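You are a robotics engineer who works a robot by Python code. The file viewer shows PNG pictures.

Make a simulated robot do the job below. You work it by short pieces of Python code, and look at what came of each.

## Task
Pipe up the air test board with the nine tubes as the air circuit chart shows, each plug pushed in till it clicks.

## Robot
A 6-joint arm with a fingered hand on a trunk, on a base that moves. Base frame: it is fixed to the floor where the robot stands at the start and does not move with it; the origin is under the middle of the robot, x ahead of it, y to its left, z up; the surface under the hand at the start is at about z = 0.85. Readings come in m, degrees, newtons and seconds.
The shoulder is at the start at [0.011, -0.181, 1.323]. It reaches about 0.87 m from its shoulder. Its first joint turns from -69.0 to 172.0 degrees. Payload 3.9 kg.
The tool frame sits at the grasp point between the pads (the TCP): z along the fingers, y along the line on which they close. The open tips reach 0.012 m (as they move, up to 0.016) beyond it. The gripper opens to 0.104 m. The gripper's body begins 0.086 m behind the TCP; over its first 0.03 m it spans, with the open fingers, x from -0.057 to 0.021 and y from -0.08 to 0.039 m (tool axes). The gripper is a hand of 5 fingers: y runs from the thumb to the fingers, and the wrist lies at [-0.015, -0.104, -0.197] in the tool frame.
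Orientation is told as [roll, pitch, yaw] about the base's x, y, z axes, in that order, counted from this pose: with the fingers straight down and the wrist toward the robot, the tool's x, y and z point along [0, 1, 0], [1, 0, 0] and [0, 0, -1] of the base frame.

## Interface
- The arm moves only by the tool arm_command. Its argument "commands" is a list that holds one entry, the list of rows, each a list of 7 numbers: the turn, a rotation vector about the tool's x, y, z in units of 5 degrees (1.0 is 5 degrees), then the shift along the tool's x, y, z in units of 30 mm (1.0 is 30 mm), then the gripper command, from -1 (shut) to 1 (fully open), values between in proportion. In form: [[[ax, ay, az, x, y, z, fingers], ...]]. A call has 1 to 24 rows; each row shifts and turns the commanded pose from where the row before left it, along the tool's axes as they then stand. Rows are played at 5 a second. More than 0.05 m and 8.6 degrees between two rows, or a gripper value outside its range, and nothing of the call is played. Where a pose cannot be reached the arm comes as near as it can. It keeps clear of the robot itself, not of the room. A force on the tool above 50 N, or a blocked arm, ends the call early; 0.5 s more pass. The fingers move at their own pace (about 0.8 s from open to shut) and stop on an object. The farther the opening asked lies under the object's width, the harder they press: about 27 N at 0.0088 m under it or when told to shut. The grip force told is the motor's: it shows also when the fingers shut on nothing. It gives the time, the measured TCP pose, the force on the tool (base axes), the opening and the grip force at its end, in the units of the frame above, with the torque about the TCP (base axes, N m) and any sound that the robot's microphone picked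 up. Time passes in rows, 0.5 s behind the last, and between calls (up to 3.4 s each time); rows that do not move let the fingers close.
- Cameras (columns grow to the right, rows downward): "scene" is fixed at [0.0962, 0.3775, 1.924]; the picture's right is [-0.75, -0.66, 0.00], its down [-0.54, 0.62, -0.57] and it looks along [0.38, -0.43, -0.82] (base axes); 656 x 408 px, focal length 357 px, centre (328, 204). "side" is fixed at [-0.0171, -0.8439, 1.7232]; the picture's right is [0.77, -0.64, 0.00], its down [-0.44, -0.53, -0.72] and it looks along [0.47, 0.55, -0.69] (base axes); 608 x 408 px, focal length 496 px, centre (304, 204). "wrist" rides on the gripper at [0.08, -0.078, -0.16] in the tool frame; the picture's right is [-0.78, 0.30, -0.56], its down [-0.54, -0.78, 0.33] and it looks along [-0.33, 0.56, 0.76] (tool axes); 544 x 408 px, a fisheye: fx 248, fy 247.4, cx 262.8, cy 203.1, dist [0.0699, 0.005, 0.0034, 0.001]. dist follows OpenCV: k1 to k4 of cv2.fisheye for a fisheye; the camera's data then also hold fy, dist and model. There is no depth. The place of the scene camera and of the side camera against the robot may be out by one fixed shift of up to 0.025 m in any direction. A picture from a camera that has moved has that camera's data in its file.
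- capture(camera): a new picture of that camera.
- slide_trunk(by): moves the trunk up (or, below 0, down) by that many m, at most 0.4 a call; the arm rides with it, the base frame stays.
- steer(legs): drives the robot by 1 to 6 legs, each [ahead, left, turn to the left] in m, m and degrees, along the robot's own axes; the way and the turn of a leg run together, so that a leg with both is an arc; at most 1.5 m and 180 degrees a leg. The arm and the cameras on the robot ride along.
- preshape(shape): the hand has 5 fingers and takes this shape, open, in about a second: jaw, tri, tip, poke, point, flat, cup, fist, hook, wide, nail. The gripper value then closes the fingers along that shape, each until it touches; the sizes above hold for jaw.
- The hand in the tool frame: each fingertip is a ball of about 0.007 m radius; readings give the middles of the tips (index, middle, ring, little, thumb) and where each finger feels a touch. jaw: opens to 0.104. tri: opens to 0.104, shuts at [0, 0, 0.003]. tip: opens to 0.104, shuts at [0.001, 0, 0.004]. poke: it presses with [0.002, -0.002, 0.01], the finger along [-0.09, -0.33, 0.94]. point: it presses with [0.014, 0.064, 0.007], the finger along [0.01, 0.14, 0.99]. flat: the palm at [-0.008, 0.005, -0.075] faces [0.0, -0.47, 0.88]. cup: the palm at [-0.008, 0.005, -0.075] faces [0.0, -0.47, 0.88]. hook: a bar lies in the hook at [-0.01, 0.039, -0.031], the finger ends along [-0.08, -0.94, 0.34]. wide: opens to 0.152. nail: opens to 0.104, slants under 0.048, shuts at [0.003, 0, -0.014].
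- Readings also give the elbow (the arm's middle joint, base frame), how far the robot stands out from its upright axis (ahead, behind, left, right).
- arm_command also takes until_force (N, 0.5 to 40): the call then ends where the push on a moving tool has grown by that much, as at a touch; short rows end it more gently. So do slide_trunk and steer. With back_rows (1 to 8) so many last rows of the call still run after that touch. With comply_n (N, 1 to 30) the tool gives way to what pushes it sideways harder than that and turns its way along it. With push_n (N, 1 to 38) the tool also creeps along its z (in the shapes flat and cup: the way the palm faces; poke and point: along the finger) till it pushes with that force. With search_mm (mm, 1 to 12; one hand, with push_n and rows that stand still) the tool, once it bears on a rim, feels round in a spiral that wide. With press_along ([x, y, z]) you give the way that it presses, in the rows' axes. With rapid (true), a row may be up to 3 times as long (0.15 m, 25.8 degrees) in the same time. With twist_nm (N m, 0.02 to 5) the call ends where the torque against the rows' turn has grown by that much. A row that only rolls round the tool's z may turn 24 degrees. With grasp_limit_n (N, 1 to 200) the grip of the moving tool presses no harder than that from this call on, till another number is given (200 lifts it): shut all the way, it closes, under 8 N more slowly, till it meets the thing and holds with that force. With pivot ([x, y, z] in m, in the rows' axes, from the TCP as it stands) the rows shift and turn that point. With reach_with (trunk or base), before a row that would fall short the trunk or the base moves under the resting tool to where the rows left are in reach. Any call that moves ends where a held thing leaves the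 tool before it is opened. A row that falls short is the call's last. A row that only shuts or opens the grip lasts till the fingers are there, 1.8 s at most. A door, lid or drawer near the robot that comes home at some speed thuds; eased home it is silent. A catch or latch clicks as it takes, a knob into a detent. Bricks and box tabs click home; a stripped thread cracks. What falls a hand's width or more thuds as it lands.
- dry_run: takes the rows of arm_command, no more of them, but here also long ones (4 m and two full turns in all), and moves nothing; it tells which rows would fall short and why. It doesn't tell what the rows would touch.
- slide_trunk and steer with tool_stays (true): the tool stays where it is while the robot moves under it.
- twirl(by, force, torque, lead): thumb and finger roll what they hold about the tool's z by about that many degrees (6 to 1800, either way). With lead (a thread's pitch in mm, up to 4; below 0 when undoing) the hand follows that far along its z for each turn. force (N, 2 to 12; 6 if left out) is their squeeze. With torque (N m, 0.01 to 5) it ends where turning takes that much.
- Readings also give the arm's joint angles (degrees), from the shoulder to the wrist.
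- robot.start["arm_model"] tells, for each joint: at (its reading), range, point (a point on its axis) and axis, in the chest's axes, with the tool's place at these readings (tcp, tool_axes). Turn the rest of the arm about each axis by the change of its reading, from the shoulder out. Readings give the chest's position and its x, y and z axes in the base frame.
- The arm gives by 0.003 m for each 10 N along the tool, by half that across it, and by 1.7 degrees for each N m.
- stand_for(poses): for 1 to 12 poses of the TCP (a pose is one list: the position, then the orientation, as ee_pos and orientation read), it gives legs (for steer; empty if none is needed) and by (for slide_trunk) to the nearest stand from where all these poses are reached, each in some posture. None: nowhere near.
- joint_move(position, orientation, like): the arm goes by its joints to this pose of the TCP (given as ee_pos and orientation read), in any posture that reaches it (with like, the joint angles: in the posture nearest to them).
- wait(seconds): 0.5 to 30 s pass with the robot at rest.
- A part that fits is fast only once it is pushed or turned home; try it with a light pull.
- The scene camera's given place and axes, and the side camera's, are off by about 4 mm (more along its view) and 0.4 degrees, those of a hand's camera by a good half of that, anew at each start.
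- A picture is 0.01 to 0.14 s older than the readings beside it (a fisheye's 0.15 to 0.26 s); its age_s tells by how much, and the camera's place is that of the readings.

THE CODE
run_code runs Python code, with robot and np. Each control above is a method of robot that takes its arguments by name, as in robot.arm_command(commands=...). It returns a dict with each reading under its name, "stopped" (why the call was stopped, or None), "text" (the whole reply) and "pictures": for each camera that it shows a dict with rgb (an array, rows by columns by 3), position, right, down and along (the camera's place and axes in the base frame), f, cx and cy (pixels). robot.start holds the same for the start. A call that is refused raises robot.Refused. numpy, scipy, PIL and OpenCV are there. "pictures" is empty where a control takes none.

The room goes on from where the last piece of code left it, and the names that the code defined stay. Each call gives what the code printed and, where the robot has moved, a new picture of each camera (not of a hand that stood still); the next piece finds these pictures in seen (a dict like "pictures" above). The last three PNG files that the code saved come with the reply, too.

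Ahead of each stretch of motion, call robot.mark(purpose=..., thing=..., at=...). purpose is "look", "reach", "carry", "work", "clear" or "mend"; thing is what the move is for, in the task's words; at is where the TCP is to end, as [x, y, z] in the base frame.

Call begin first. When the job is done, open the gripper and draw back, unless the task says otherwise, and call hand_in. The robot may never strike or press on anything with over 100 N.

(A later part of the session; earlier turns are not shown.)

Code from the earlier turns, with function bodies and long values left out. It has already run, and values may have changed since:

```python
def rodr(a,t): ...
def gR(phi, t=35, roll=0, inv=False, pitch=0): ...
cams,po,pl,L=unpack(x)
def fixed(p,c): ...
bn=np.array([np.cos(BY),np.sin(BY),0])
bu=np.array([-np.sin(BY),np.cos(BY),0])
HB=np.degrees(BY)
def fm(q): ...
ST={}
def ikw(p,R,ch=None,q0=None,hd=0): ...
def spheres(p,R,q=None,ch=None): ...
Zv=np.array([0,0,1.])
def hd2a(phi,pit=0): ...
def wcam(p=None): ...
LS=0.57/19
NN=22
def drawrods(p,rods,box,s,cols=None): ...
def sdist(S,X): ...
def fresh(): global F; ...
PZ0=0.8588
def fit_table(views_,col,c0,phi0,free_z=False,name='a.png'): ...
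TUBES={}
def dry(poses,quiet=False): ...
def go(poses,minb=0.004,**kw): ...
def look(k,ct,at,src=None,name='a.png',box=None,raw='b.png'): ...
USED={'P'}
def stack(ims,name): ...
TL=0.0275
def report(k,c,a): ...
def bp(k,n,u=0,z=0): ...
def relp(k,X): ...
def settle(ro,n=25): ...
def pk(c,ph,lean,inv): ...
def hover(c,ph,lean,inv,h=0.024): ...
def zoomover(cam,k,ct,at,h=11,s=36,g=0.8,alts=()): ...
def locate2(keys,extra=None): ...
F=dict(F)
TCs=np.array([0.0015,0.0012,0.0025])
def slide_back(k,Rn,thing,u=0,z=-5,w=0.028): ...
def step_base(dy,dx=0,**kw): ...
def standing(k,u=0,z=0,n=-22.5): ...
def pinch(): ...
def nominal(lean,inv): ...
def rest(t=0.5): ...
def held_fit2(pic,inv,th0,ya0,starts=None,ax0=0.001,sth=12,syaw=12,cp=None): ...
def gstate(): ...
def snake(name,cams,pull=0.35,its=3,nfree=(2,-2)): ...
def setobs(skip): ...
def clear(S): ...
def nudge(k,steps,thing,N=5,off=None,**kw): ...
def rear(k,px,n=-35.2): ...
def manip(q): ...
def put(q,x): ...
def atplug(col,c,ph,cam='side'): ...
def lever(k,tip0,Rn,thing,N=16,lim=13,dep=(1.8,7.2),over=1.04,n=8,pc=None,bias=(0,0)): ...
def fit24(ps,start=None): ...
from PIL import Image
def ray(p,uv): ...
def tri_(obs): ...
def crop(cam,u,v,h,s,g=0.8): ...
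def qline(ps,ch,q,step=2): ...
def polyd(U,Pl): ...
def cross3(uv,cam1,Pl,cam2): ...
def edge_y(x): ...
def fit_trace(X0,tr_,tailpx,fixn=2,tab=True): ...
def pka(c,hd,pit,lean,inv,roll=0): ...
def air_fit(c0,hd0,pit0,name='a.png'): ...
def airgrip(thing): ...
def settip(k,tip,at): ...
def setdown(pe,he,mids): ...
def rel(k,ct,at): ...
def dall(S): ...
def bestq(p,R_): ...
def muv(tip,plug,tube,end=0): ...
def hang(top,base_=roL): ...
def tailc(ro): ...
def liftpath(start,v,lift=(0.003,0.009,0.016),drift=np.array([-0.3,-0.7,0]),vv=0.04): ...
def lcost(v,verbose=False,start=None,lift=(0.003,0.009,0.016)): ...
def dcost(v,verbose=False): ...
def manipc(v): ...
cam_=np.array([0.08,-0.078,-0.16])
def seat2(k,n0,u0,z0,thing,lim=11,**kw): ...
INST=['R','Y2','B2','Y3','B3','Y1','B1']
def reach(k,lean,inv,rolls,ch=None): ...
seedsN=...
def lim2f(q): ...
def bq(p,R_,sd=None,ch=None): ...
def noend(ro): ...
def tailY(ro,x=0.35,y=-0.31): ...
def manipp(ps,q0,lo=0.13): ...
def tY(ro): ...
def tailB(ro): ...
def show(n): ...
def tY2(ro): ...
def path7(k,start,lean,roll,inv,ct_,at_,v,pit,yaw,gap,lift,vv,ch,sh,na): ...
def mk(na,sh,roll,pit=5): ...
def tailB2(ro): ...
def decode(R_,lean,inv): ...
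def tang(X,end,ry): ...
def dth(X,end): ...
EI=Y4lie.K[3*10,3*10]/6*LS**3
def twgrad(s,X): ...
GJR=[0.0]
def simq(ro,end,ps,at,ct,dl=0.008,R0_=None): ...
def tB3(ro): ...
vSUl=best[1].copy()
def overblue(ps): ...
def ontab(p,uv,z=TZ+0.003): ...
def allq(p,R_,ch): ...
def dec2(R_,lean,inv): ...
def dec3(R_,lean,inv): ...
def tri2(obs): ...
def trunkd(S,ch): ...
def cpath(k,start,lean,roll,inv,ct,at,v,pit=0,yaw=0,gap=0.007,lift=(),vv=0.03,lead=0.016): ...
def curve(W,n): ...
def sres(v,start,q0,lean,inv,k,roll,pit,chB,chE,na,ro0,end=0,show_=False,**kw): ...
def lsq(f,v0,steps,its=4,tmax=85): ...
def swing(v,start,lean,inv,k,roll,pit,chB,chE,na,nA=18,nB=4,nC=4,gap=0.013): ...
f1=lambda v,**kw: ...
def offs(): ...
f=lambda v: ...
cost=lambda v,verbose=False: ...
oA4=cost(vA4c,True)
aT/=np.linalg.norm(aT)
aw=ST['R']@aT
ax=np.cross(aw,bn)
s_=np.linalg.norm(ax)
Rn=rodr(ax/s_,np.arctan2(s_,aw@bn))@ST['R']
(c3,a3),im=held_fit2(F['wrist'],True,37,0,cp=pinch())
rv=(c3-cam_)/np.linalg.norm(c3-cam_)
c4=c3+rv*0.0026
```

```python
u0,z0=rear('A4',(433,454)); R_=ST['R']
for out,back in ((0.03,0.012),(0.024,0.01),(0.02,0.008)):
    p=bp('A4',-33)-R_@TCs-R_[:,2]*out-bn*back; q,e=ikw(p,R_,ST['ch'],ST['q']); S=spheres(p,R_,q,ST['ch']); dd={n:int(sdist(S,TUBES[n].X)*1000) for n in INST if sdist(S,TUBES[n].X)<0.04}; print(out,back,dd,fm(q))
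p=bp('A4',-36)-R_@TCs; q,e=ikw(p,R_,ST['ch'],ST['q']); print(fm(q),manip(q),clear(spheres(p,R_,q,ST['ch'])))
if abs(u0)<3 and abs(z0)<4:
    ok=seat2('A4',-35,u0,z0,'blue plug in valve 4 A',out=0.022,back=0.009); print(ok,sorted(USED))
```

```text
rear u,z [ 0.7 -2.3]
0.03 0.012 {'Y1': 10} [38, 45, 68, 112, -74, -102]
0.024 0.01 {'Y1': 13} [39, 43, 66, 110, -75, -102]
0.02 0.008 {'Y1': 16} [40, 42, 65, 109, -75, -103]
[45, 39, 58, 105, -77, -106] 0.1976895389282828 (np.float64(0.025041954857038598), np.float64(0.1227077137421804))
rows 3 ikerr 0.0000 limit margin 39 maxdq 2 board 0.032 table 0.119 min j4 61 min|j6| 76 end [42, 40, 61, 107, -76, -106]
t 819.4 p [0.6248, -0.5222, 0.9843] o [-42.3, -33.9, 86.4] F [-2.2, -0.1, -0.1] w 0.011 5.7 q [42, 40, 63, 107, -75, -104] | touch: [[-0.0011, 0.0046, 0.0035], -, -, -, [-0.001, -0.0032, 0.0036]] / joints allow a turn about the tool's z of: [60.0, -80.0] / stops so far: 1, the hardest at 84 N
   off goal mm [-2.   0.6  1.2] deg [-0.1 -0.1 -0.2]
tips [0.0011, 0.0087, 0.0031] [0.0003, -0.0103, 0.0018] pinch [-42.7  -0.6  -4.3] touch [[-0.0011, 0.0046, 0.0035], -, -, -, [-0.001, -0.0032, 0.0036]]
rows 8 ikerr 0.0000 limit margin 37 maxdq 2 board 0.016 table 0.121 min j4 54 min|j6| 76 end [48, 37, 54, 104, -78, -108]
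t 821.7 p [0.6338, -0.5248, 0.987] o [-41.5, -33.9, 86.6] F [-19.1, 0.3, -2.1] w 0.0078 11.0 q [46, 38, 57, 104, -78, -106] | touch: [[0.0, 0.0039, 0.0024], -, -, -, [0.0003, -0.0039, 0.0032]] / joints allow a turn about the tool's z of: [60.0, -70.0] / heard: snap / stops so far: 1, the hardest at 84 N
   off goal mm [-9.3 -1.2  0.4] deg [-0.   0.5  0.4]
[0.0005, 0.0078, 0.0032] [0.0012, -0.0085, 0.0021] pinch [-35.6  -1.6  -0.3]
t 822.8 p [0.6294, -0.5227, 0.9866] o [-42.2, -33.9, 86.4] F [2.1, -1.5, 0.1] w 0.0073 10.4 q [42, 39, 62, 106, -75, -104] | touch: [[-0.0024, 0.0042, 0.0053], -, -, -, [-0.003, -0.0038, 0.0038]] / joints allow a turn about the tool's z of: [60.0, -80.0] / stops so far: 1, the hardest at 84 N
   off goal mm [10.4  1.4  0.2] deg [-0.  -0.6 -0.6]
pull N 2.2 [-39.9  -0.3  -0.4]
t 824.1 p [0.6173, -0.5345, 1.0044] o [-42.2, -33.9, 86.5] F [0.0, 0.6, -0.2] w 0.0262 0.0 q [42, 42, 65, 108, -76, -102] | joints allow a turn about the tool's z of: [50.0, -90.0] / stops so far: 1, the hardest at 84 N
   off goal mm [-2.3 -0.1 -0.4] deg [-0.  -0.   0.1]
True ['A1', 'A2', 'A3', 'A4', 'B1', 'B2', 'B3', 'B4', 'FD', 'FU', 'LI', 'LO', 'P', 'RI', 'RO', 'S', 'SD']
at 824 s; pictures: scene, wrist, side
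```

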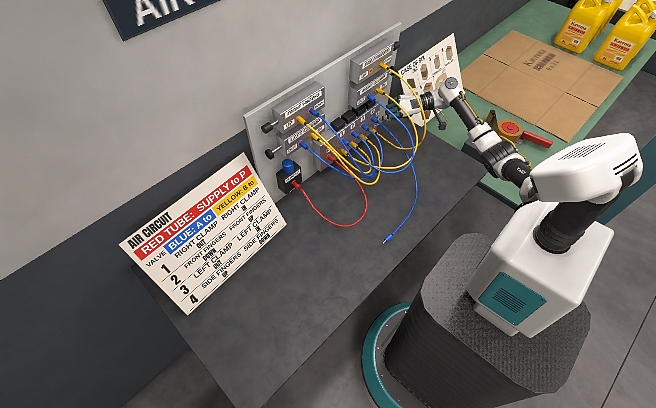

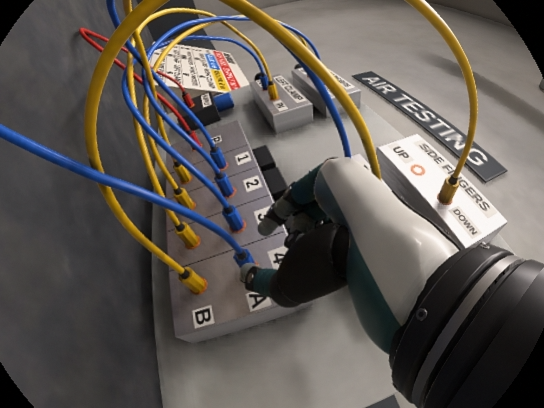

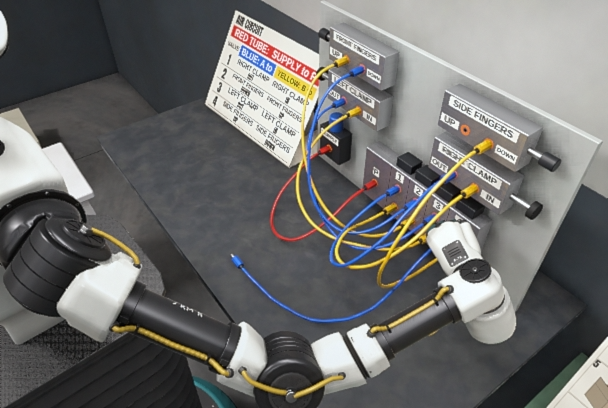

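```python
rest(); fresh(); sc_,sd_=fixed(F['scene'],'scene'),fixed(F['side'],'side')
def ontable(p,px,z=PZ0): d=ray(p,px); o=np.array(p['position']); return o+d*(z-o[2])/d[2]
g1,g2=ontable(sd_,(237,261)),ontable(sc_,(389,238)); print(g1,g2)
cT,phT=fit_table([sd_,sc_],'b',(g1+g2)/2,78,name='b.png')
ro=oA4[1].copy(); ro.tw=None; ro.hold(1,bp('A4',-13.9),bn); setobs('B4'); settle(ro,10); X_=ro.X.copy(); print(X_[:3].round(3))
aT_=hd2a(phT); d0=cT-X_[1]; w_=np.clip(1-np.arange(NN)/15,0,1)**1.2; X_+=d0*w_[:,None]; X_[1]=cT; X_[0]=cT+aT_*LS; X_[2]=cT-aT_*LS-[0,0,0.001]; ro.X=X_; TUBES['B4']=ro
TUBES['B4'].X=snake('B4',[sc_,sd_,wcam(F['wrist'])]); print(TUBES['B4'].X.round(3))
TUBES['Y4'].X=snake('Y4',[sc_,sd_,wcam(F['wrist'])])
Image.fromarray(np.hstack([drawrods(sd_,[TUBES[k].X for k in ['B4','Y4']],(210,130,510,350),3),drawrods(sc_,[TUBES[k].X for k in ['B4','Y4']],(330,90,440,255),4)])).save('a.png')
```

```text
[ 0.3442 -0.2071  0.8588] [ 0.3426 -0.2099  0.8588]
plug [ 0.3436 -0.2113  0.8588] heading 86.2 [ 0.2 -2.7  8.2]
[[ 0.4   -0.199  0.86 ]
 [ 0.389 -0.227  0.858]
 [ 0.378 -0.255  0.856]]
B4 max shift 21 mm
[[ 0.346 -0.181  0.859]
 [ 0.344 -0.211  0.859]
 [ 0.344 -0.241  0.858]
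 [ 0.34  -0.271  0.856]
 [ 0.341 -0.301  0.855]
 [ 0.343 -0.331  0.855]
 [ 0.348 -0.36   0.855]
 [ 0.356 -0.389  0.855]
 [ 0.368 -0.417  0.856]
 [ 0.384 -0.443  0.86 ]
 [ 0.402 -0.465  0.867]
 [ 0.423 -0.484  0.877]
 [ 0.446 -0.499  0.891]
 [ 0.47  -0.509  0.906]
 [ 0.494 -0.515  0.923]
 [ 0.519 -0.517  0.94 ]
 [ 0.543 -0.518  0.956]
 [ 0.57  -0.517  0.97 ]
 [ 0.598 -0.519  0.981]
 [ 0.627 -0.521  0.986]
 [ 0.657 -0.524  0.985]
 [ 0.687 -0.525  0.985]]
Y4 max shift 8 mm
at 825 s; pictures: scene, wrist, side, b.png, a.png
```

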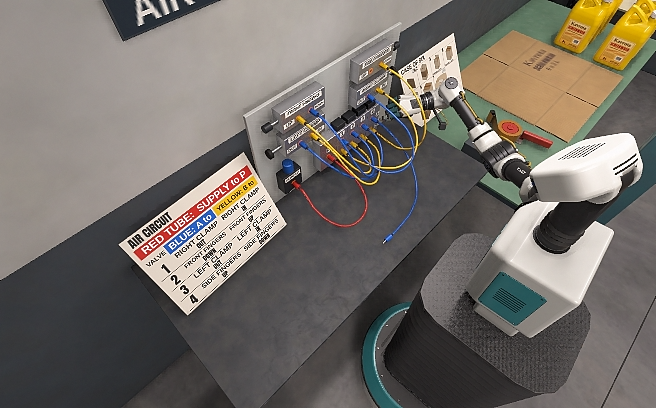

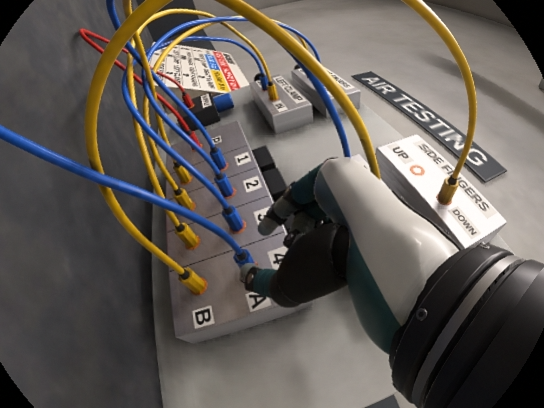

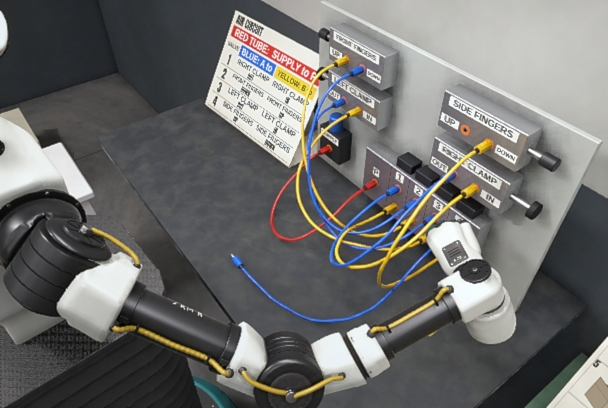

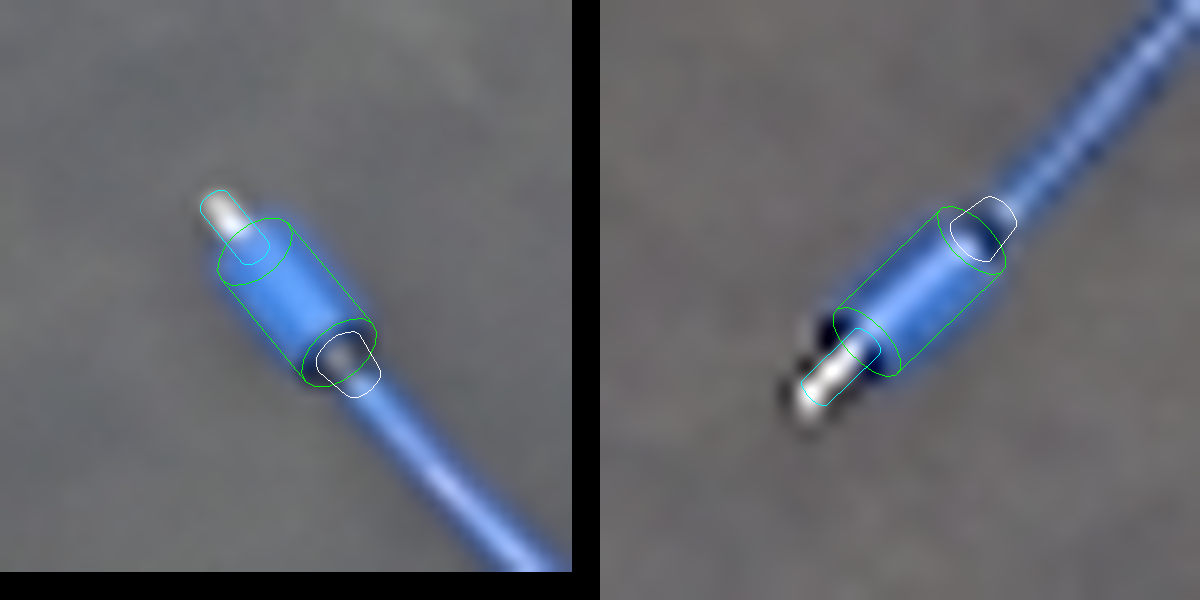

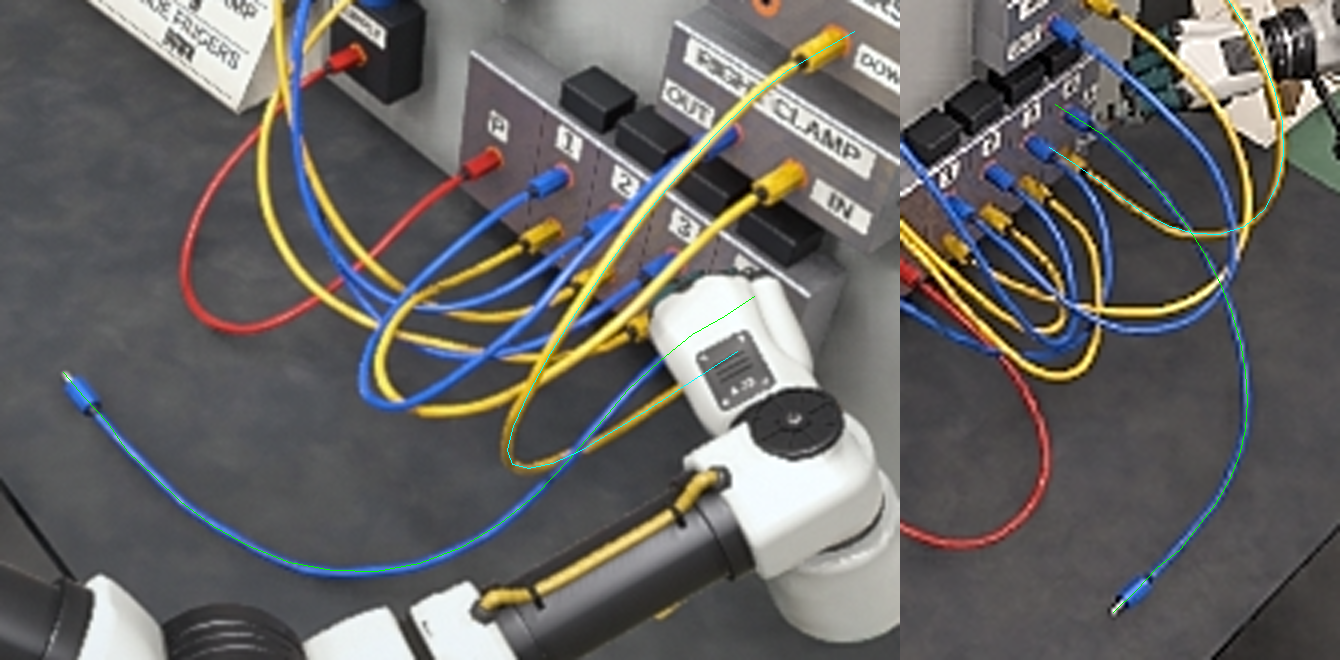

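```python
obs={k:TUBES[k].X for k in INST}; LN=30; ctN,atN=nominal(LN,False)
for cx in (-0.02,-0.06):
  for cy in (-0.17,-0.12,-0.07,-0.02,0.03):
    c_=np.array([cx,cy,ST['ch'][2]]); pr=pk(cT[:2],phT,34,False); qp=bq(*pr,seedsN,c_)
    s='--' if qp is None else '%s m%.2f tr%d'%(fm(qp),manip(qp),trunkd(spheres(*pr,qp,c_),c_).min()*1000)
    o=[]
    for rl in (-55,-70,-85):
        R_=gR(HB,34,rl,False,pitch=0); c2,a2=nominal(34,False); p=po['SU']+bn*0.005-R_@(c2+a2*TL); q=bq(p,R_,[put(ST['q'],np.array([46,6,69,-99,-63,92.]))],c_)
        if q is None: o.append('--'); continue
        S=spheres(p,R_,q,c_); d={n:int(sdist(S,X)*1000) for n,X in obs.items()}; m=min(d,key=d.get); o.append('%s m%.2f %s %d'%(fm(q),manip(q),m,d[m]))
    print(cx,cy,s,'\n      ',' | '.join(o))
```

```text
-0.02 -0.17 -- 
       [52, -8, 69, -92, -70, 80] m0.36 B3 11 | [47, -5, 69, -105, -62, 85] m0.35 B3 21 | [43, -1, 68, -118, -57, 91] m0.34 B3 33
-0.02 -0.12 [-15, -11, 139, 19, -82, 13] m0.23 tr-52 
       [52, -2, 70, -86, -67, 79] m0.36 B3 11 | [47, 1, 69, -99, -60, 85] m0.34 B3 19 | [43, 5, 68, -113, -55, 93] m0.33 B3 31
-0.02 -0.07 [-18, 12, 139, 30, -72, 27] m0.22 tr7 
       [52, 4, 70, -80, -65, 79] m0.35 B3 11 | [47, 7, 69, -94, -58, 86] m0.33 B3 17 | [43, 11, 67, -109, -53, 95] m0.31 B3 31
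-0.02 -0.02 [-25, 37, 137, 39, -54, 41] m0.19 tr69 
       [52, 10, 68, -75, -63, 80] m0.34 B3 11 | [47, 13, 67, -90, -56, 88] m0.31 B3 16 | [44, 17, 64, -106, -51, 99] m0.30 B3 31
-0.02 0.03 [-37, 64, 132, 37, -28, 60] m0.08 tr115 
       [53, 16, 65, -70, -60, 82] m0.32 B3 11 | [48, 19, 63, -87, -53, 91] m0.29 B3 16 | [45, 23, 59, -105, -49, 104] m0.27 B3 33
-0.06 -0.17 -- 
       [59, -7, 56, -93, -70, 88] m0.31 B3 14 | [54, -4, 55, -107, -64, 92] m0.30 B3 25 | [50, -1, 55, -121, -60, 98] m0.29 B3 33
-0.06 -0.12 [-8, -9, 133, 19, -82, 15] m0.27 tr-52 
       [58, -1, 57, -88, -67, 87] m0.31 B3 13 | [54, 1, 56, -103, -61, 92] m0.30 B3 25 | [50, 5, 55, -118, -57, 99] m0.29 B3 33
-0.06 -0.07 [-10, 10, 133, 31, -75, 26] m0.26 tr6 
       [58, 4, 56, -84, -64, 87] m0.31 B3 13 | [54, 7, 55, -99, -58, 94] m0.29 B3 24 | [51, 10, 53, -115, -55, 102] m0.28 B3 33
-0.06 -0.02 [-15, 30, 132, 41, -62, 35] m0.24 tr77 
       [59, 9, 54, -80, -61, 88] m0.29 B3 14 | [55, 12, 53, -96, -55, 96] m0.27 B3 23 | [52, 16, 50, -114, -52, 107] m0.26 B3 33
-0.06 0.03 [-21, 50, 128, 50, -45, 42] m0.20 tr131 
       [60, 15, 50, -77, -57, 90] m0.27 B3 15 | [56, 17, 48, -95, -52, 100] m0.25 B3 24 | [54, 21, 45, -114, -50, 113] m0.23 B3 33
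at 825 s; pictures: none, as the robot has not moved
```

```python
chU=np.array([-0.05,-0.02,ST['ch'][2]]); stT2=pk(cT[:2],phT,34,False); stT2=(stT2[0]+np.array([0,0,0.016]),stT2[1]); qT2=bq(*stT2,seedsN,chU); print(fm(qT2))
roA4=TUBES['B4'].copy(); roA4.tw=None
mkU=lambda rl,pit: (lambda v,verbose=False: cc6('B4',0,'SU',stT2,LN,False,chU,v,rl,pit=pit,q0=qT2,gap=0.013,cap=(15,40),ro0=roA4,tw=0.0,lift=(),verbose=verbose))
for gj in (0.6,0):
    GJR[0]=gj; print('GJ',gj); o_=mkU(-80,4)(vSUl,True)
    if gj: Image.open('a.png').save('b.png')
GJR[0]=0.6; print(EI)
```

```text
[-17, 35, 135, 41, -61, 40]
GJ 0.6
cost 6.27 len 0.56 pen 0.48 hook 0.36 (up 0.030 hard 0.05) hand 0.00
 pivot [7, 4, 3, 3, 5, 7, 7, 8, 10, 9, 10, 11, 10, 10, 5, 2, -1, -3, -4, -4, -4, -4, -4, -4] 
 other [3, 5, 7, 8, 9, 10, 10, 11, 12, 12, 12, 14, 17, 21, 24, 26, 27, 27, 27, 28, 28, 27, 27, 27] far end [ 0.657 -0.524  0.985 -3.651]
 twist [-3, -2, -3, -6, -11, -19, -30, -41, -52, -66, -81, -96, -114, -136, -157, -177, -197, -217, -235, -250, -259, -256, -250, -247]
 hand-tube [83, 72, 68, 61, 48, 40, 32, 27, 25, 25, 25, 29, 32, 32, 36, 41, 49, 45, 41, 38, 38, 35, 24, 20] 
 plug-tube [99, 85, 73, 66, 66, 52, 38, 31, 33, 29, 24, 22, 28, 43, 41, 35, 33, 39, 44, 33, 28, 34, 39, 39] 
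 tip [258, 245, 234, 227, 225, 213, 204, 199, 191, 185, 179, 174, 168, 163, 149, 127, 107, 91, 79, 74, 48, 38, 22, 10] 
 own tube [24, 23, 22, 23, 23, 24, 25, 26, 27, 27, 28, 29, 30, 30, 30, 29, 28, 28, 28, 27, 27, 27, 27, 27] [('Y4', 13, [-0.03, -0.03, -0.03])]
rows 24 err 0.0000 margin 11 maxdq 15 board 0.030 table 0.025 plugs 0.051 j2 14 j4 55 end [50, 14, 55, -108, -58, 103] {}
GJ 0
cost 4.74 len 0.56 pen 0.48 hook 0.25 (up 0.025 hard 0.05) hand 0.00
 pivot [7, 4, 3, 3, 5, 6, 6, 7, 7, 5, 5, 6, 5, 4, 2, 0, -1, -1, 0, 0, 1, 2, 3, 3] 
 other [3, 5, 7, 8, 9, 10, 10, 11, 12, 12, 12, 13, 13, 15, 18, 19, 19, 19, 21, 22, 23, 21, 20, 20] far end [ 0.657 -0.524  0.985 -3.666]
 twist [-3, -2, -3, -6, -12, -20, -32, -43, -55, -71, -88, -104, -126, -150, -181, -207, -226, -243, -257, -268, -273, -267, -262, -261]
 hand-tube [83, 72, 68, 61, 48, 40, 32, 27, 25, 25, 25, 29, 32, 32, 36, 41, 49, 45, 41, 38, 38, 35, 24, 20] 
 plug-tube [99, 85, 73, 66, 66, 52, 38, 31, 33, 29, 24, 22, 28, 43, 41, 35, 33, 39, 44, 33, 28, 34, 39, 39] 
 tip [258, 245, 234, 227, 225, 213, 204, 199, 191, 185, 179, 174, 168, 163, 149, 127, 107, 91, 79, 74, 48, 38, 22, 10] 
 own tube [24, 23, 22, 23, 23, 24, 24, 25, 26, 26, 27, 28, 28, 28, 28, 28, 27, 27, 27, 27, 28, 28, 28, 28] [('Y4', 13, [-0.02, -0.04, -0.03])]
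rows 24 err 0.0000 margin 11 maxdq 15 board 0.030 table 0.025 plugs 0.051 j2 14 j4 55 end [50, 14, 55, -108, -58, 103] {}
0.0028632879999999994
at 825 s; pictures: b.png, a.png
```

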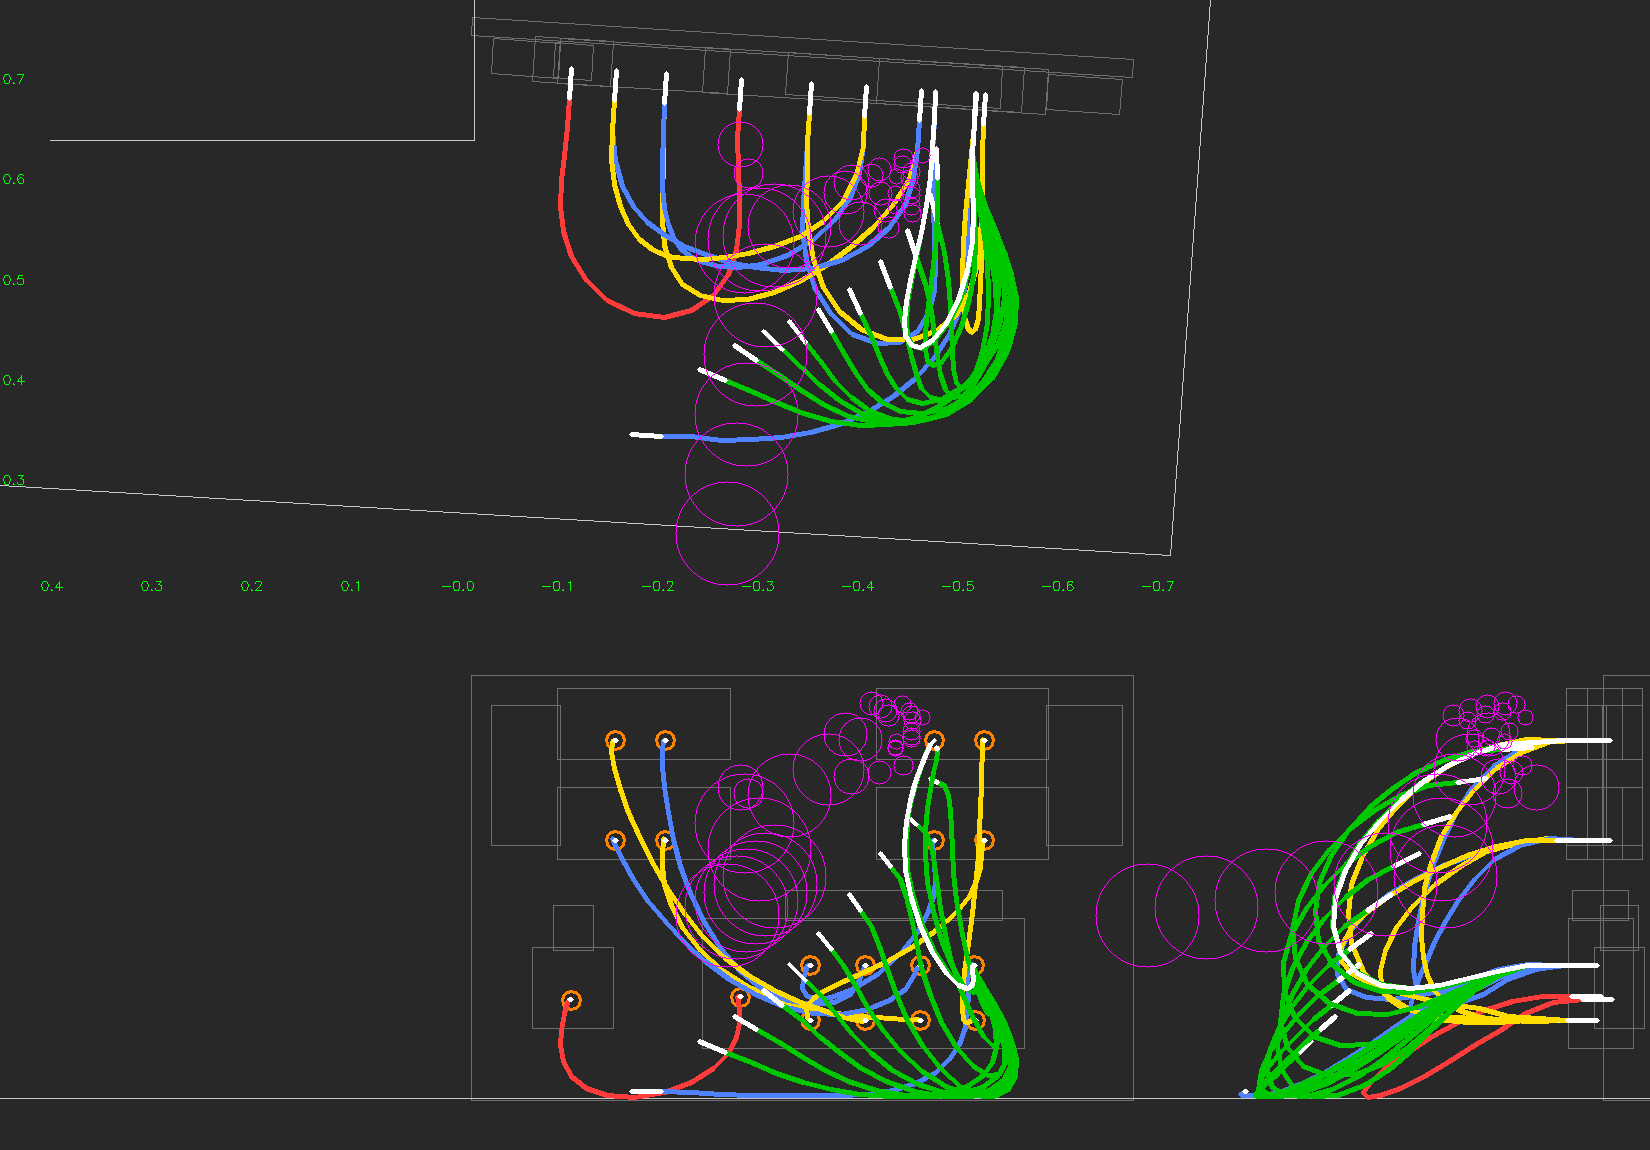

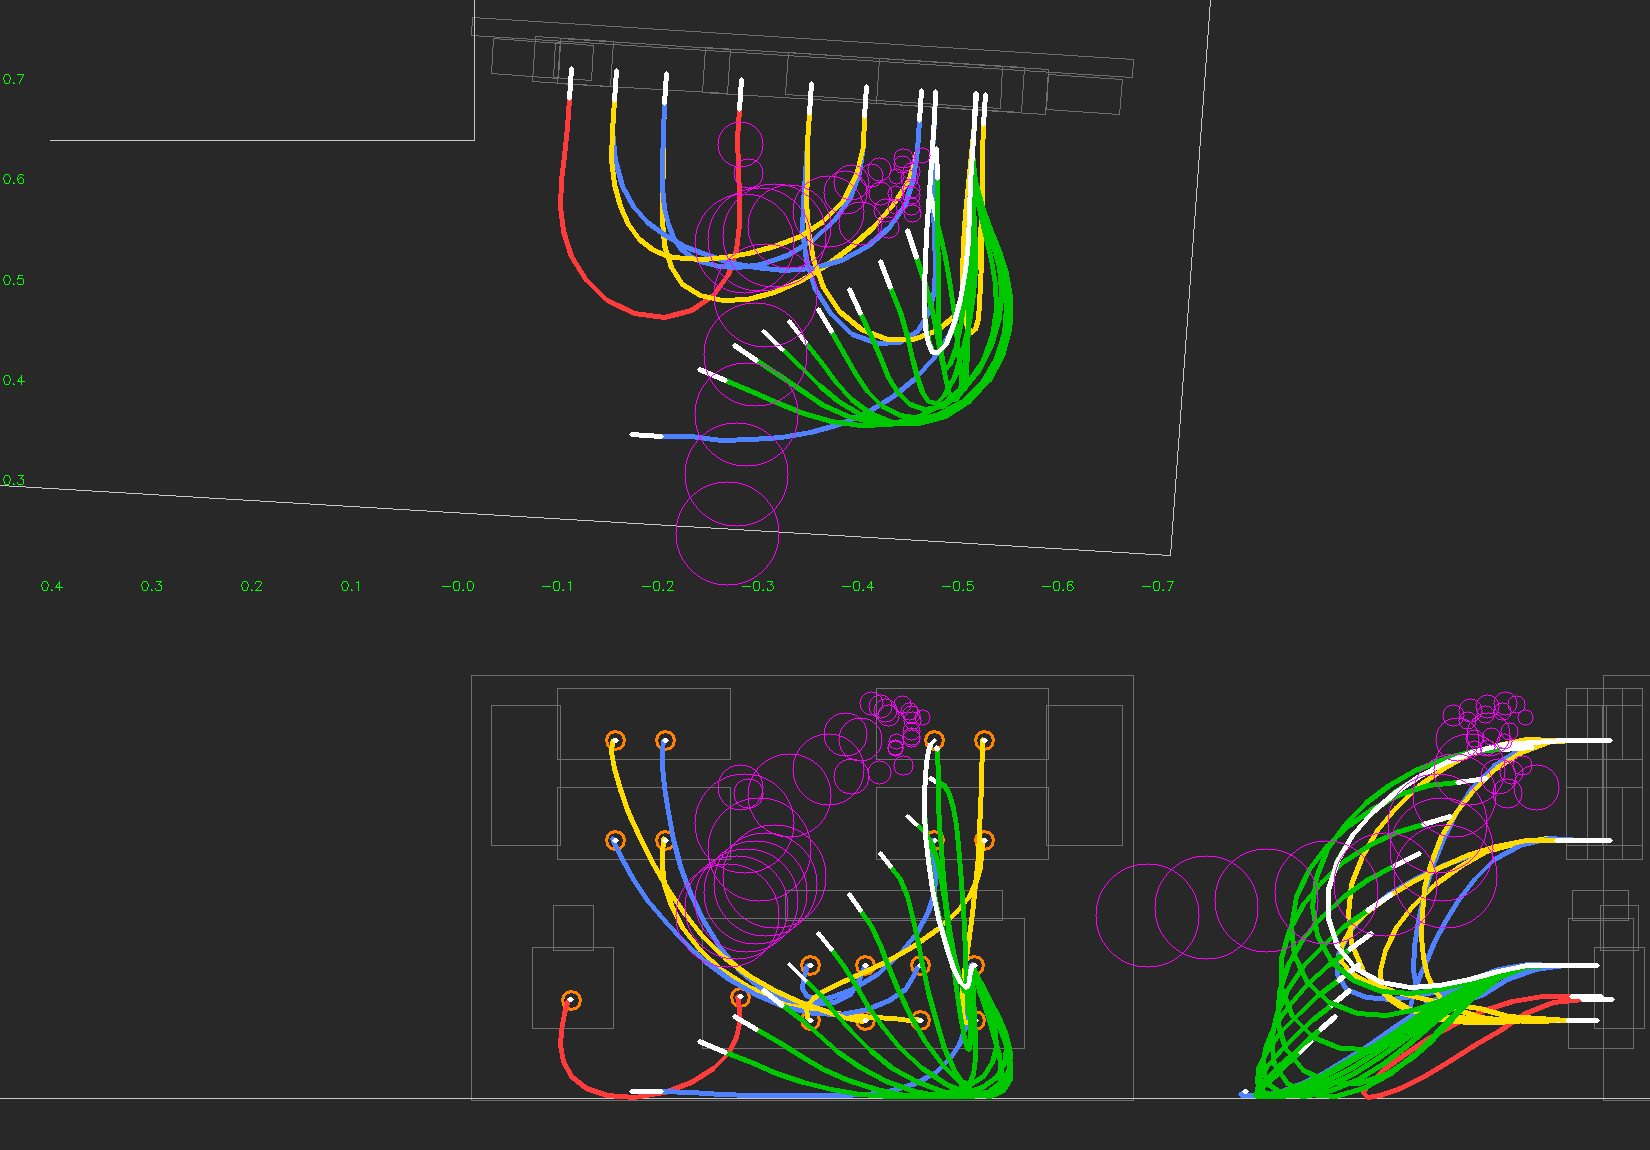

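```python
shU=chU-ST['ch']; shU[2]=0; print(shU)
pH,RH=hover(cT,phT,34,False,h=0.032); pH0=pH-shU
psT=fit24(jplan2((ST['p'],ST['R']),ST['q'],pH0,RH,qT2,ST['ch'],m=3,init=[0.53,-0.63,1.01, 0.40,-0.60,1.0, 0.35,-0.46,0.97],margin=0.028,lead=-bn*0.008-bu*0.035+Zv*0.004,tm=0.012,updir=np.array([-0.3,-0.5,0.8])))
print(len(psT),dry(psT,True))
q=ST['q'].copy(); mt=[]
for p,R_,g in psT: q,e=ikw(p,R_,ST['ch'],q); S=spheres(p,R_,q,ST['ch']); mt.append((trunkd(S,ST['ch']).min(),manip(q),min(sdist(S,t.X) for t in TUBES.values())))
print(np.min(mt,0),(np.array(mt)[:,2]*1000).astype(int))
for s in np.linspace(0,1,5):
    S=spheres(pH0+shU*s,RH,q,ST['ch']+shU*s); print(np.round(clear(S),3),{k:int(sdist(S,t.X)*1000) for k,t in TUBES.items() if sdist(S,t.X)<0.06})
```

```text
[-0.0295  0.1509  0.    ]
cost 9.13 len 0.57 min manip 0.123
rows 25 err 0.0000 margin 6 maxdq 12 board 0.058 table 0.033 plugs 0.043 j2 38 j4 63 end [-17, 38, 137, 42, -61, 44] {}
0 [ 0.6   -0.556  0.994] [41, 45, 63, 107, -80, -103] {'B4': 28, 'Y1': 25}
2 [ 0.55  -0.58   0.961] [35, 49, 72, 99, -85, -99] {'B4': 36}
4 [ 0.501 -0.597  0.935] [29, 52, 82, 91, -90, -92] {}
6 [ 0.449 -0.607  0.921] [21, 55, 95, 83, -95, -83] {'Y4': 38}
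8 [ 0.391 -0.595  0.915] [12, 58, 109, 77, -99, -65] {'Y4': 27}
10 [ 0.336 -0.539  0.908] [6, 57, 122, 76, -102, -41] {}
12 [ 0.32  -0.455  0.898] [5, 47, 128, 76, -104, -27] {'B1': 38}
14 [ 0.335 -0.412  0.89 ] [3, 42, 130, 70, -97, -15] {'B1': 27, 'B4': 33, 'Y1': 33}
16 [ 0.344 -0.408  0.884] [-2, 44, 131, 65, -88, -2] {'B1': 29, 'B4': 27, 'Y1': 34}
18 [ 0.353 -0.41   0.883] [-7, 47, 133, 59, -77, 13] {'B1': 36, 'B4': 27}
20 [ 0.362 -0.408  0.888] [-14, 51, 136, 51, -65, 31] {'B1': 31, 'B4': 35}
22 [ 0.368 -0.393  0.899] [-20, 52, 138, 44, -55, 47] {'B1': 27, 'Y1': 38}
24 [ 0.373 -0.365  0.893] [-17, 38, 137, 42, -61, 44] {'B1': 31, 'B4': 35}
24 True
[0.0848 0.1244 0.0258] [25 30 37 44 39 39 36 29 27 34 48 42 33 28 27 28 26 27 30 32 28 27 29 31]
[0.266 0.044] {'B1': 31, 'B4': 35, 'Y1': 42}
[0.276 0.044] {'B1': 48, 'B4': 39}
[0.264 0.044] {'B4': 39}
[0.254 0.044] {'B4': 38}
[0.261 0.044] {'B4': 37}
at 825 s; pictures: scene, wrist, side
```

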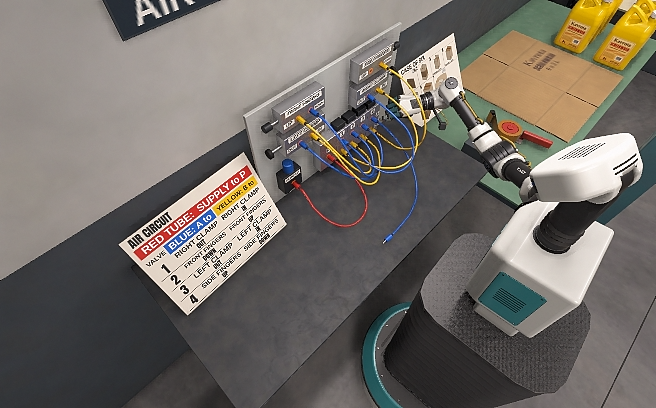

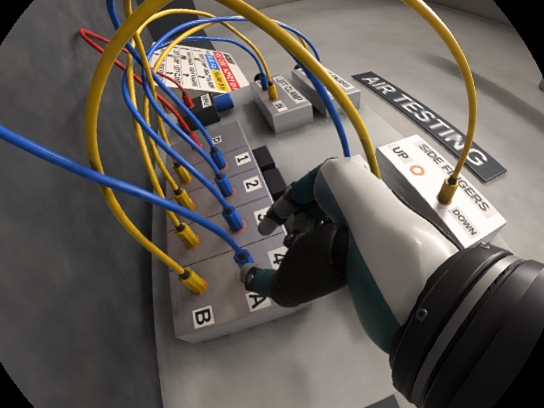

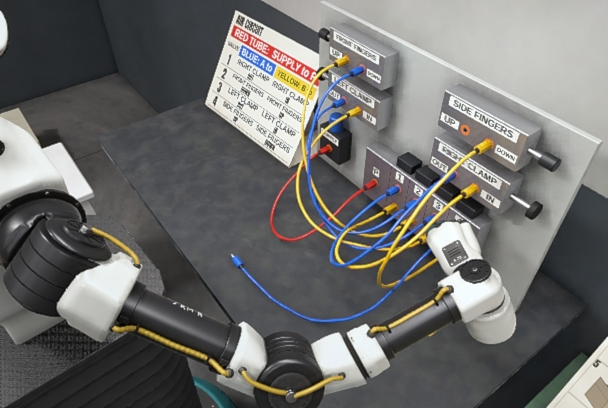

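```python
chU=np.array([-0.055,-0.025,ST['ch'][2]]); shU=chU-ST['ch']; shU[2]=0
pH,RH=hover(cT,phT,34,False,h=0.036); pH0=pH-shU; qT2=bq(pH,RH,[qT2],chU)
psT2=fit24(jplan2((ST['p'],ST['R']),ST['q'],pH0,RH,qT2,ST['ch'],m=3,init=[0.50,-0.62,0.97, 0.37,-0.60,0.94, 0.33,-0.48,0.92],margin=0.026,lead=-bn*0.008-bu*0.035+Zv*0.004,tm=0.04,up=0.02,updir=np.array([-0.55,-0.8,0.2]),its=40))
q=ST['q'].copy(); mt=[]
for p,R_,g in psT2: q,e=ikw(p,R_,ST['ch'],q); S=spheres(p,R_,q,ST['ch']); mt.append((trunkd(S,ST['ch']).min(),manip(q),min(sdist(S,t.X) for t in TUBES.values())))
print(np.min(mt,0),(np.array(mt)[:,2]*1000).astype(int))
for s in np.linspace(0,1,5):
    S=spheres(pH0+shU*s,RH,q,ST['ch']+shU*s); print(np.round(clear(S),3),{k:int(sdist(S,t.X)*1000) for k,t in TUBES.items() if sdist(S,t.X)<0.06})
pr=pk(cT[:2],phT,34,False); qp=bq(*pr,[qT2],chU); print(fm(qp),manip(qp),trunkd(spheres(*pr,qp,chU),chU).min())
```

```text
cost 5.98 len 0.48 min manip 0.134
rows 18 err 0.0000 margin 6 maxdq 15 board 0.056 table 0.041 plugs 0.041 j2 35 j4 62 end [-14, 35, 137, 41, -64, 43] {}
0 [ 0.603 -0.559  0.994] [41, 45, 62, 109, -78, -101] {'B4': 30, 'Y1': 28}
2 [ 0.56  -0.582  0.954] [34, 49, 68, 104, -78, -87] {'B4': 38}
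4 [ 0.516 -0.588  0.921] [26, 52, 77, 99, -77, -70] {}
6 [ 0.467 -0.583  0.901] [18, 56, 87, 94, -77, -52] {'B4': 39, 'Y4': 38}
8 [ 0.415 -0.558  0.892] [9, 59, 100, 89, -79, -32] {'B4': 32, 'Y4': 25}
10 [ 0.37  -0.49   0.893] [-1, 61, 120, 77, -77, -2] {'B1': 39, 'B4': 25, 'Y4': 25, 'Y1': 38}
12 [ 0.363 -0.431  0.892] [-9, 57, 131, 64, -69, 20] {'B1': 25, 'B4': 32, 'Y1': 36}
14 [ 0.366 -0.396  0.893] [-14, 51, 136, 53, -62, 36] {'B1': 27, 'B4': 38, 'Y1': 38}
16 [ 0.372 -0.372  0.898] [-17, 42, 138, 43, -60, 44] {'B1': 28, 'Y1': 39}
17 [ 0.378 -0.36   0.897] [-14, 35, 137, 41, -64, 43] {'B1': 27, 'Y1': 38}
[0.0811 0.1339 0.025 ] [28 33 38 42 43 41 38 30 25 27 25 28 25 26 27 28 28 27]
[0.262 0.048] {'B1': 27, 'B4': 40, 'Y1': 38}
[0.273 0.048] {'B1': 45, 'B4': 44, 'Y1': 58}
[0.262 0.048] {'B4': 44}
[0.255 0.048] {'B4': 42}
[0.263 0.048] {'B4': 41}
[-15, 29, 133, 40, -63, 35] 0.23815068288170715 0.0703038430585384
at 825 s; pictures: none, as the robot has not moved
```

```python
okd=dry(psT2,True); print(okd)
if okd:
    robot.mark(purpose='reach',thing='blue tube plug for SIDE FINGERS UP',at=pH.tolist())
    r=go(psT2)
    if r and not r['stopped']:
        d_=pH-ST['p']; print(d_,ST['ch'])
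        r=step_base(float(d_[1]),float(d_[0])); print(ST['p'],pH,ST['hd'],r['stopped'])
        cW,phW,X=atplug('b',cT,phT,'scene'); print(cW,phW,X,cT,phT)
```

```text
True
rows 18 ikerr 0.0000 limit margin 6 maxdq 15 board 0.056 table 0.041 min j4 62 min|j6| 60 end [-14, 35, 137, 41, -64, 43]
t 829.3 p [0.3804, -0.3586, 0.8985] o [34.0, 0.1, -3.5] F [0.3, 0.3, -0.4] w 0.0263 0.0 q [-12, 33, 137, 41, -67, 41] | joints allow a turn about the tool's z of: [50.0, -130.0] / stops so far: 1, the hardest at 84 N
   off goal mm [2.4 0.9 1.1] deg [0.  0.1 0.3]
[-0.0369  0.145  -0.0011] [-0.0214 -0.168   1.2327]
t 831.4 p [0.3455, -0.2138, 0.8975] o [34.1, 0.1, -3.7] F [-0.2, 0.1, 0.3] w 0.0263 0.0 q [-12, 33, 137, 41, -67, 41] | stops so far: 1, the hardest at 84 N
base [-0.0395, -0.0223, -0.2] [-0.058, -0.0261, 1.2325]
[ 0.3455 -0.2138  0.8975] [ 0.3435 -0.2136  0.8974] -0.2 None
plug [ 0.3463 -0.2107  0.8588] heading 82.3 [ 2.7  0.6 -3.9]
refined [ 0.3464 -0.2096  0.8587] heading 84.9 [ 0.1  1.1  2.5 19.6 -0.  -0.1] cost 0.13
tri [ 0.3446 -0.2099  0.8625] [0.4, 1.8]
[ 0.3464 -0.2096  0.8587] 84.85139076938758 [ 0.3446 -0.2099  0.8625] [ 0.3436 -0.2113  0.8588] 86.24888792044163
at 832 s; pictures: scene, wrist, side, b.png, a.png
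```

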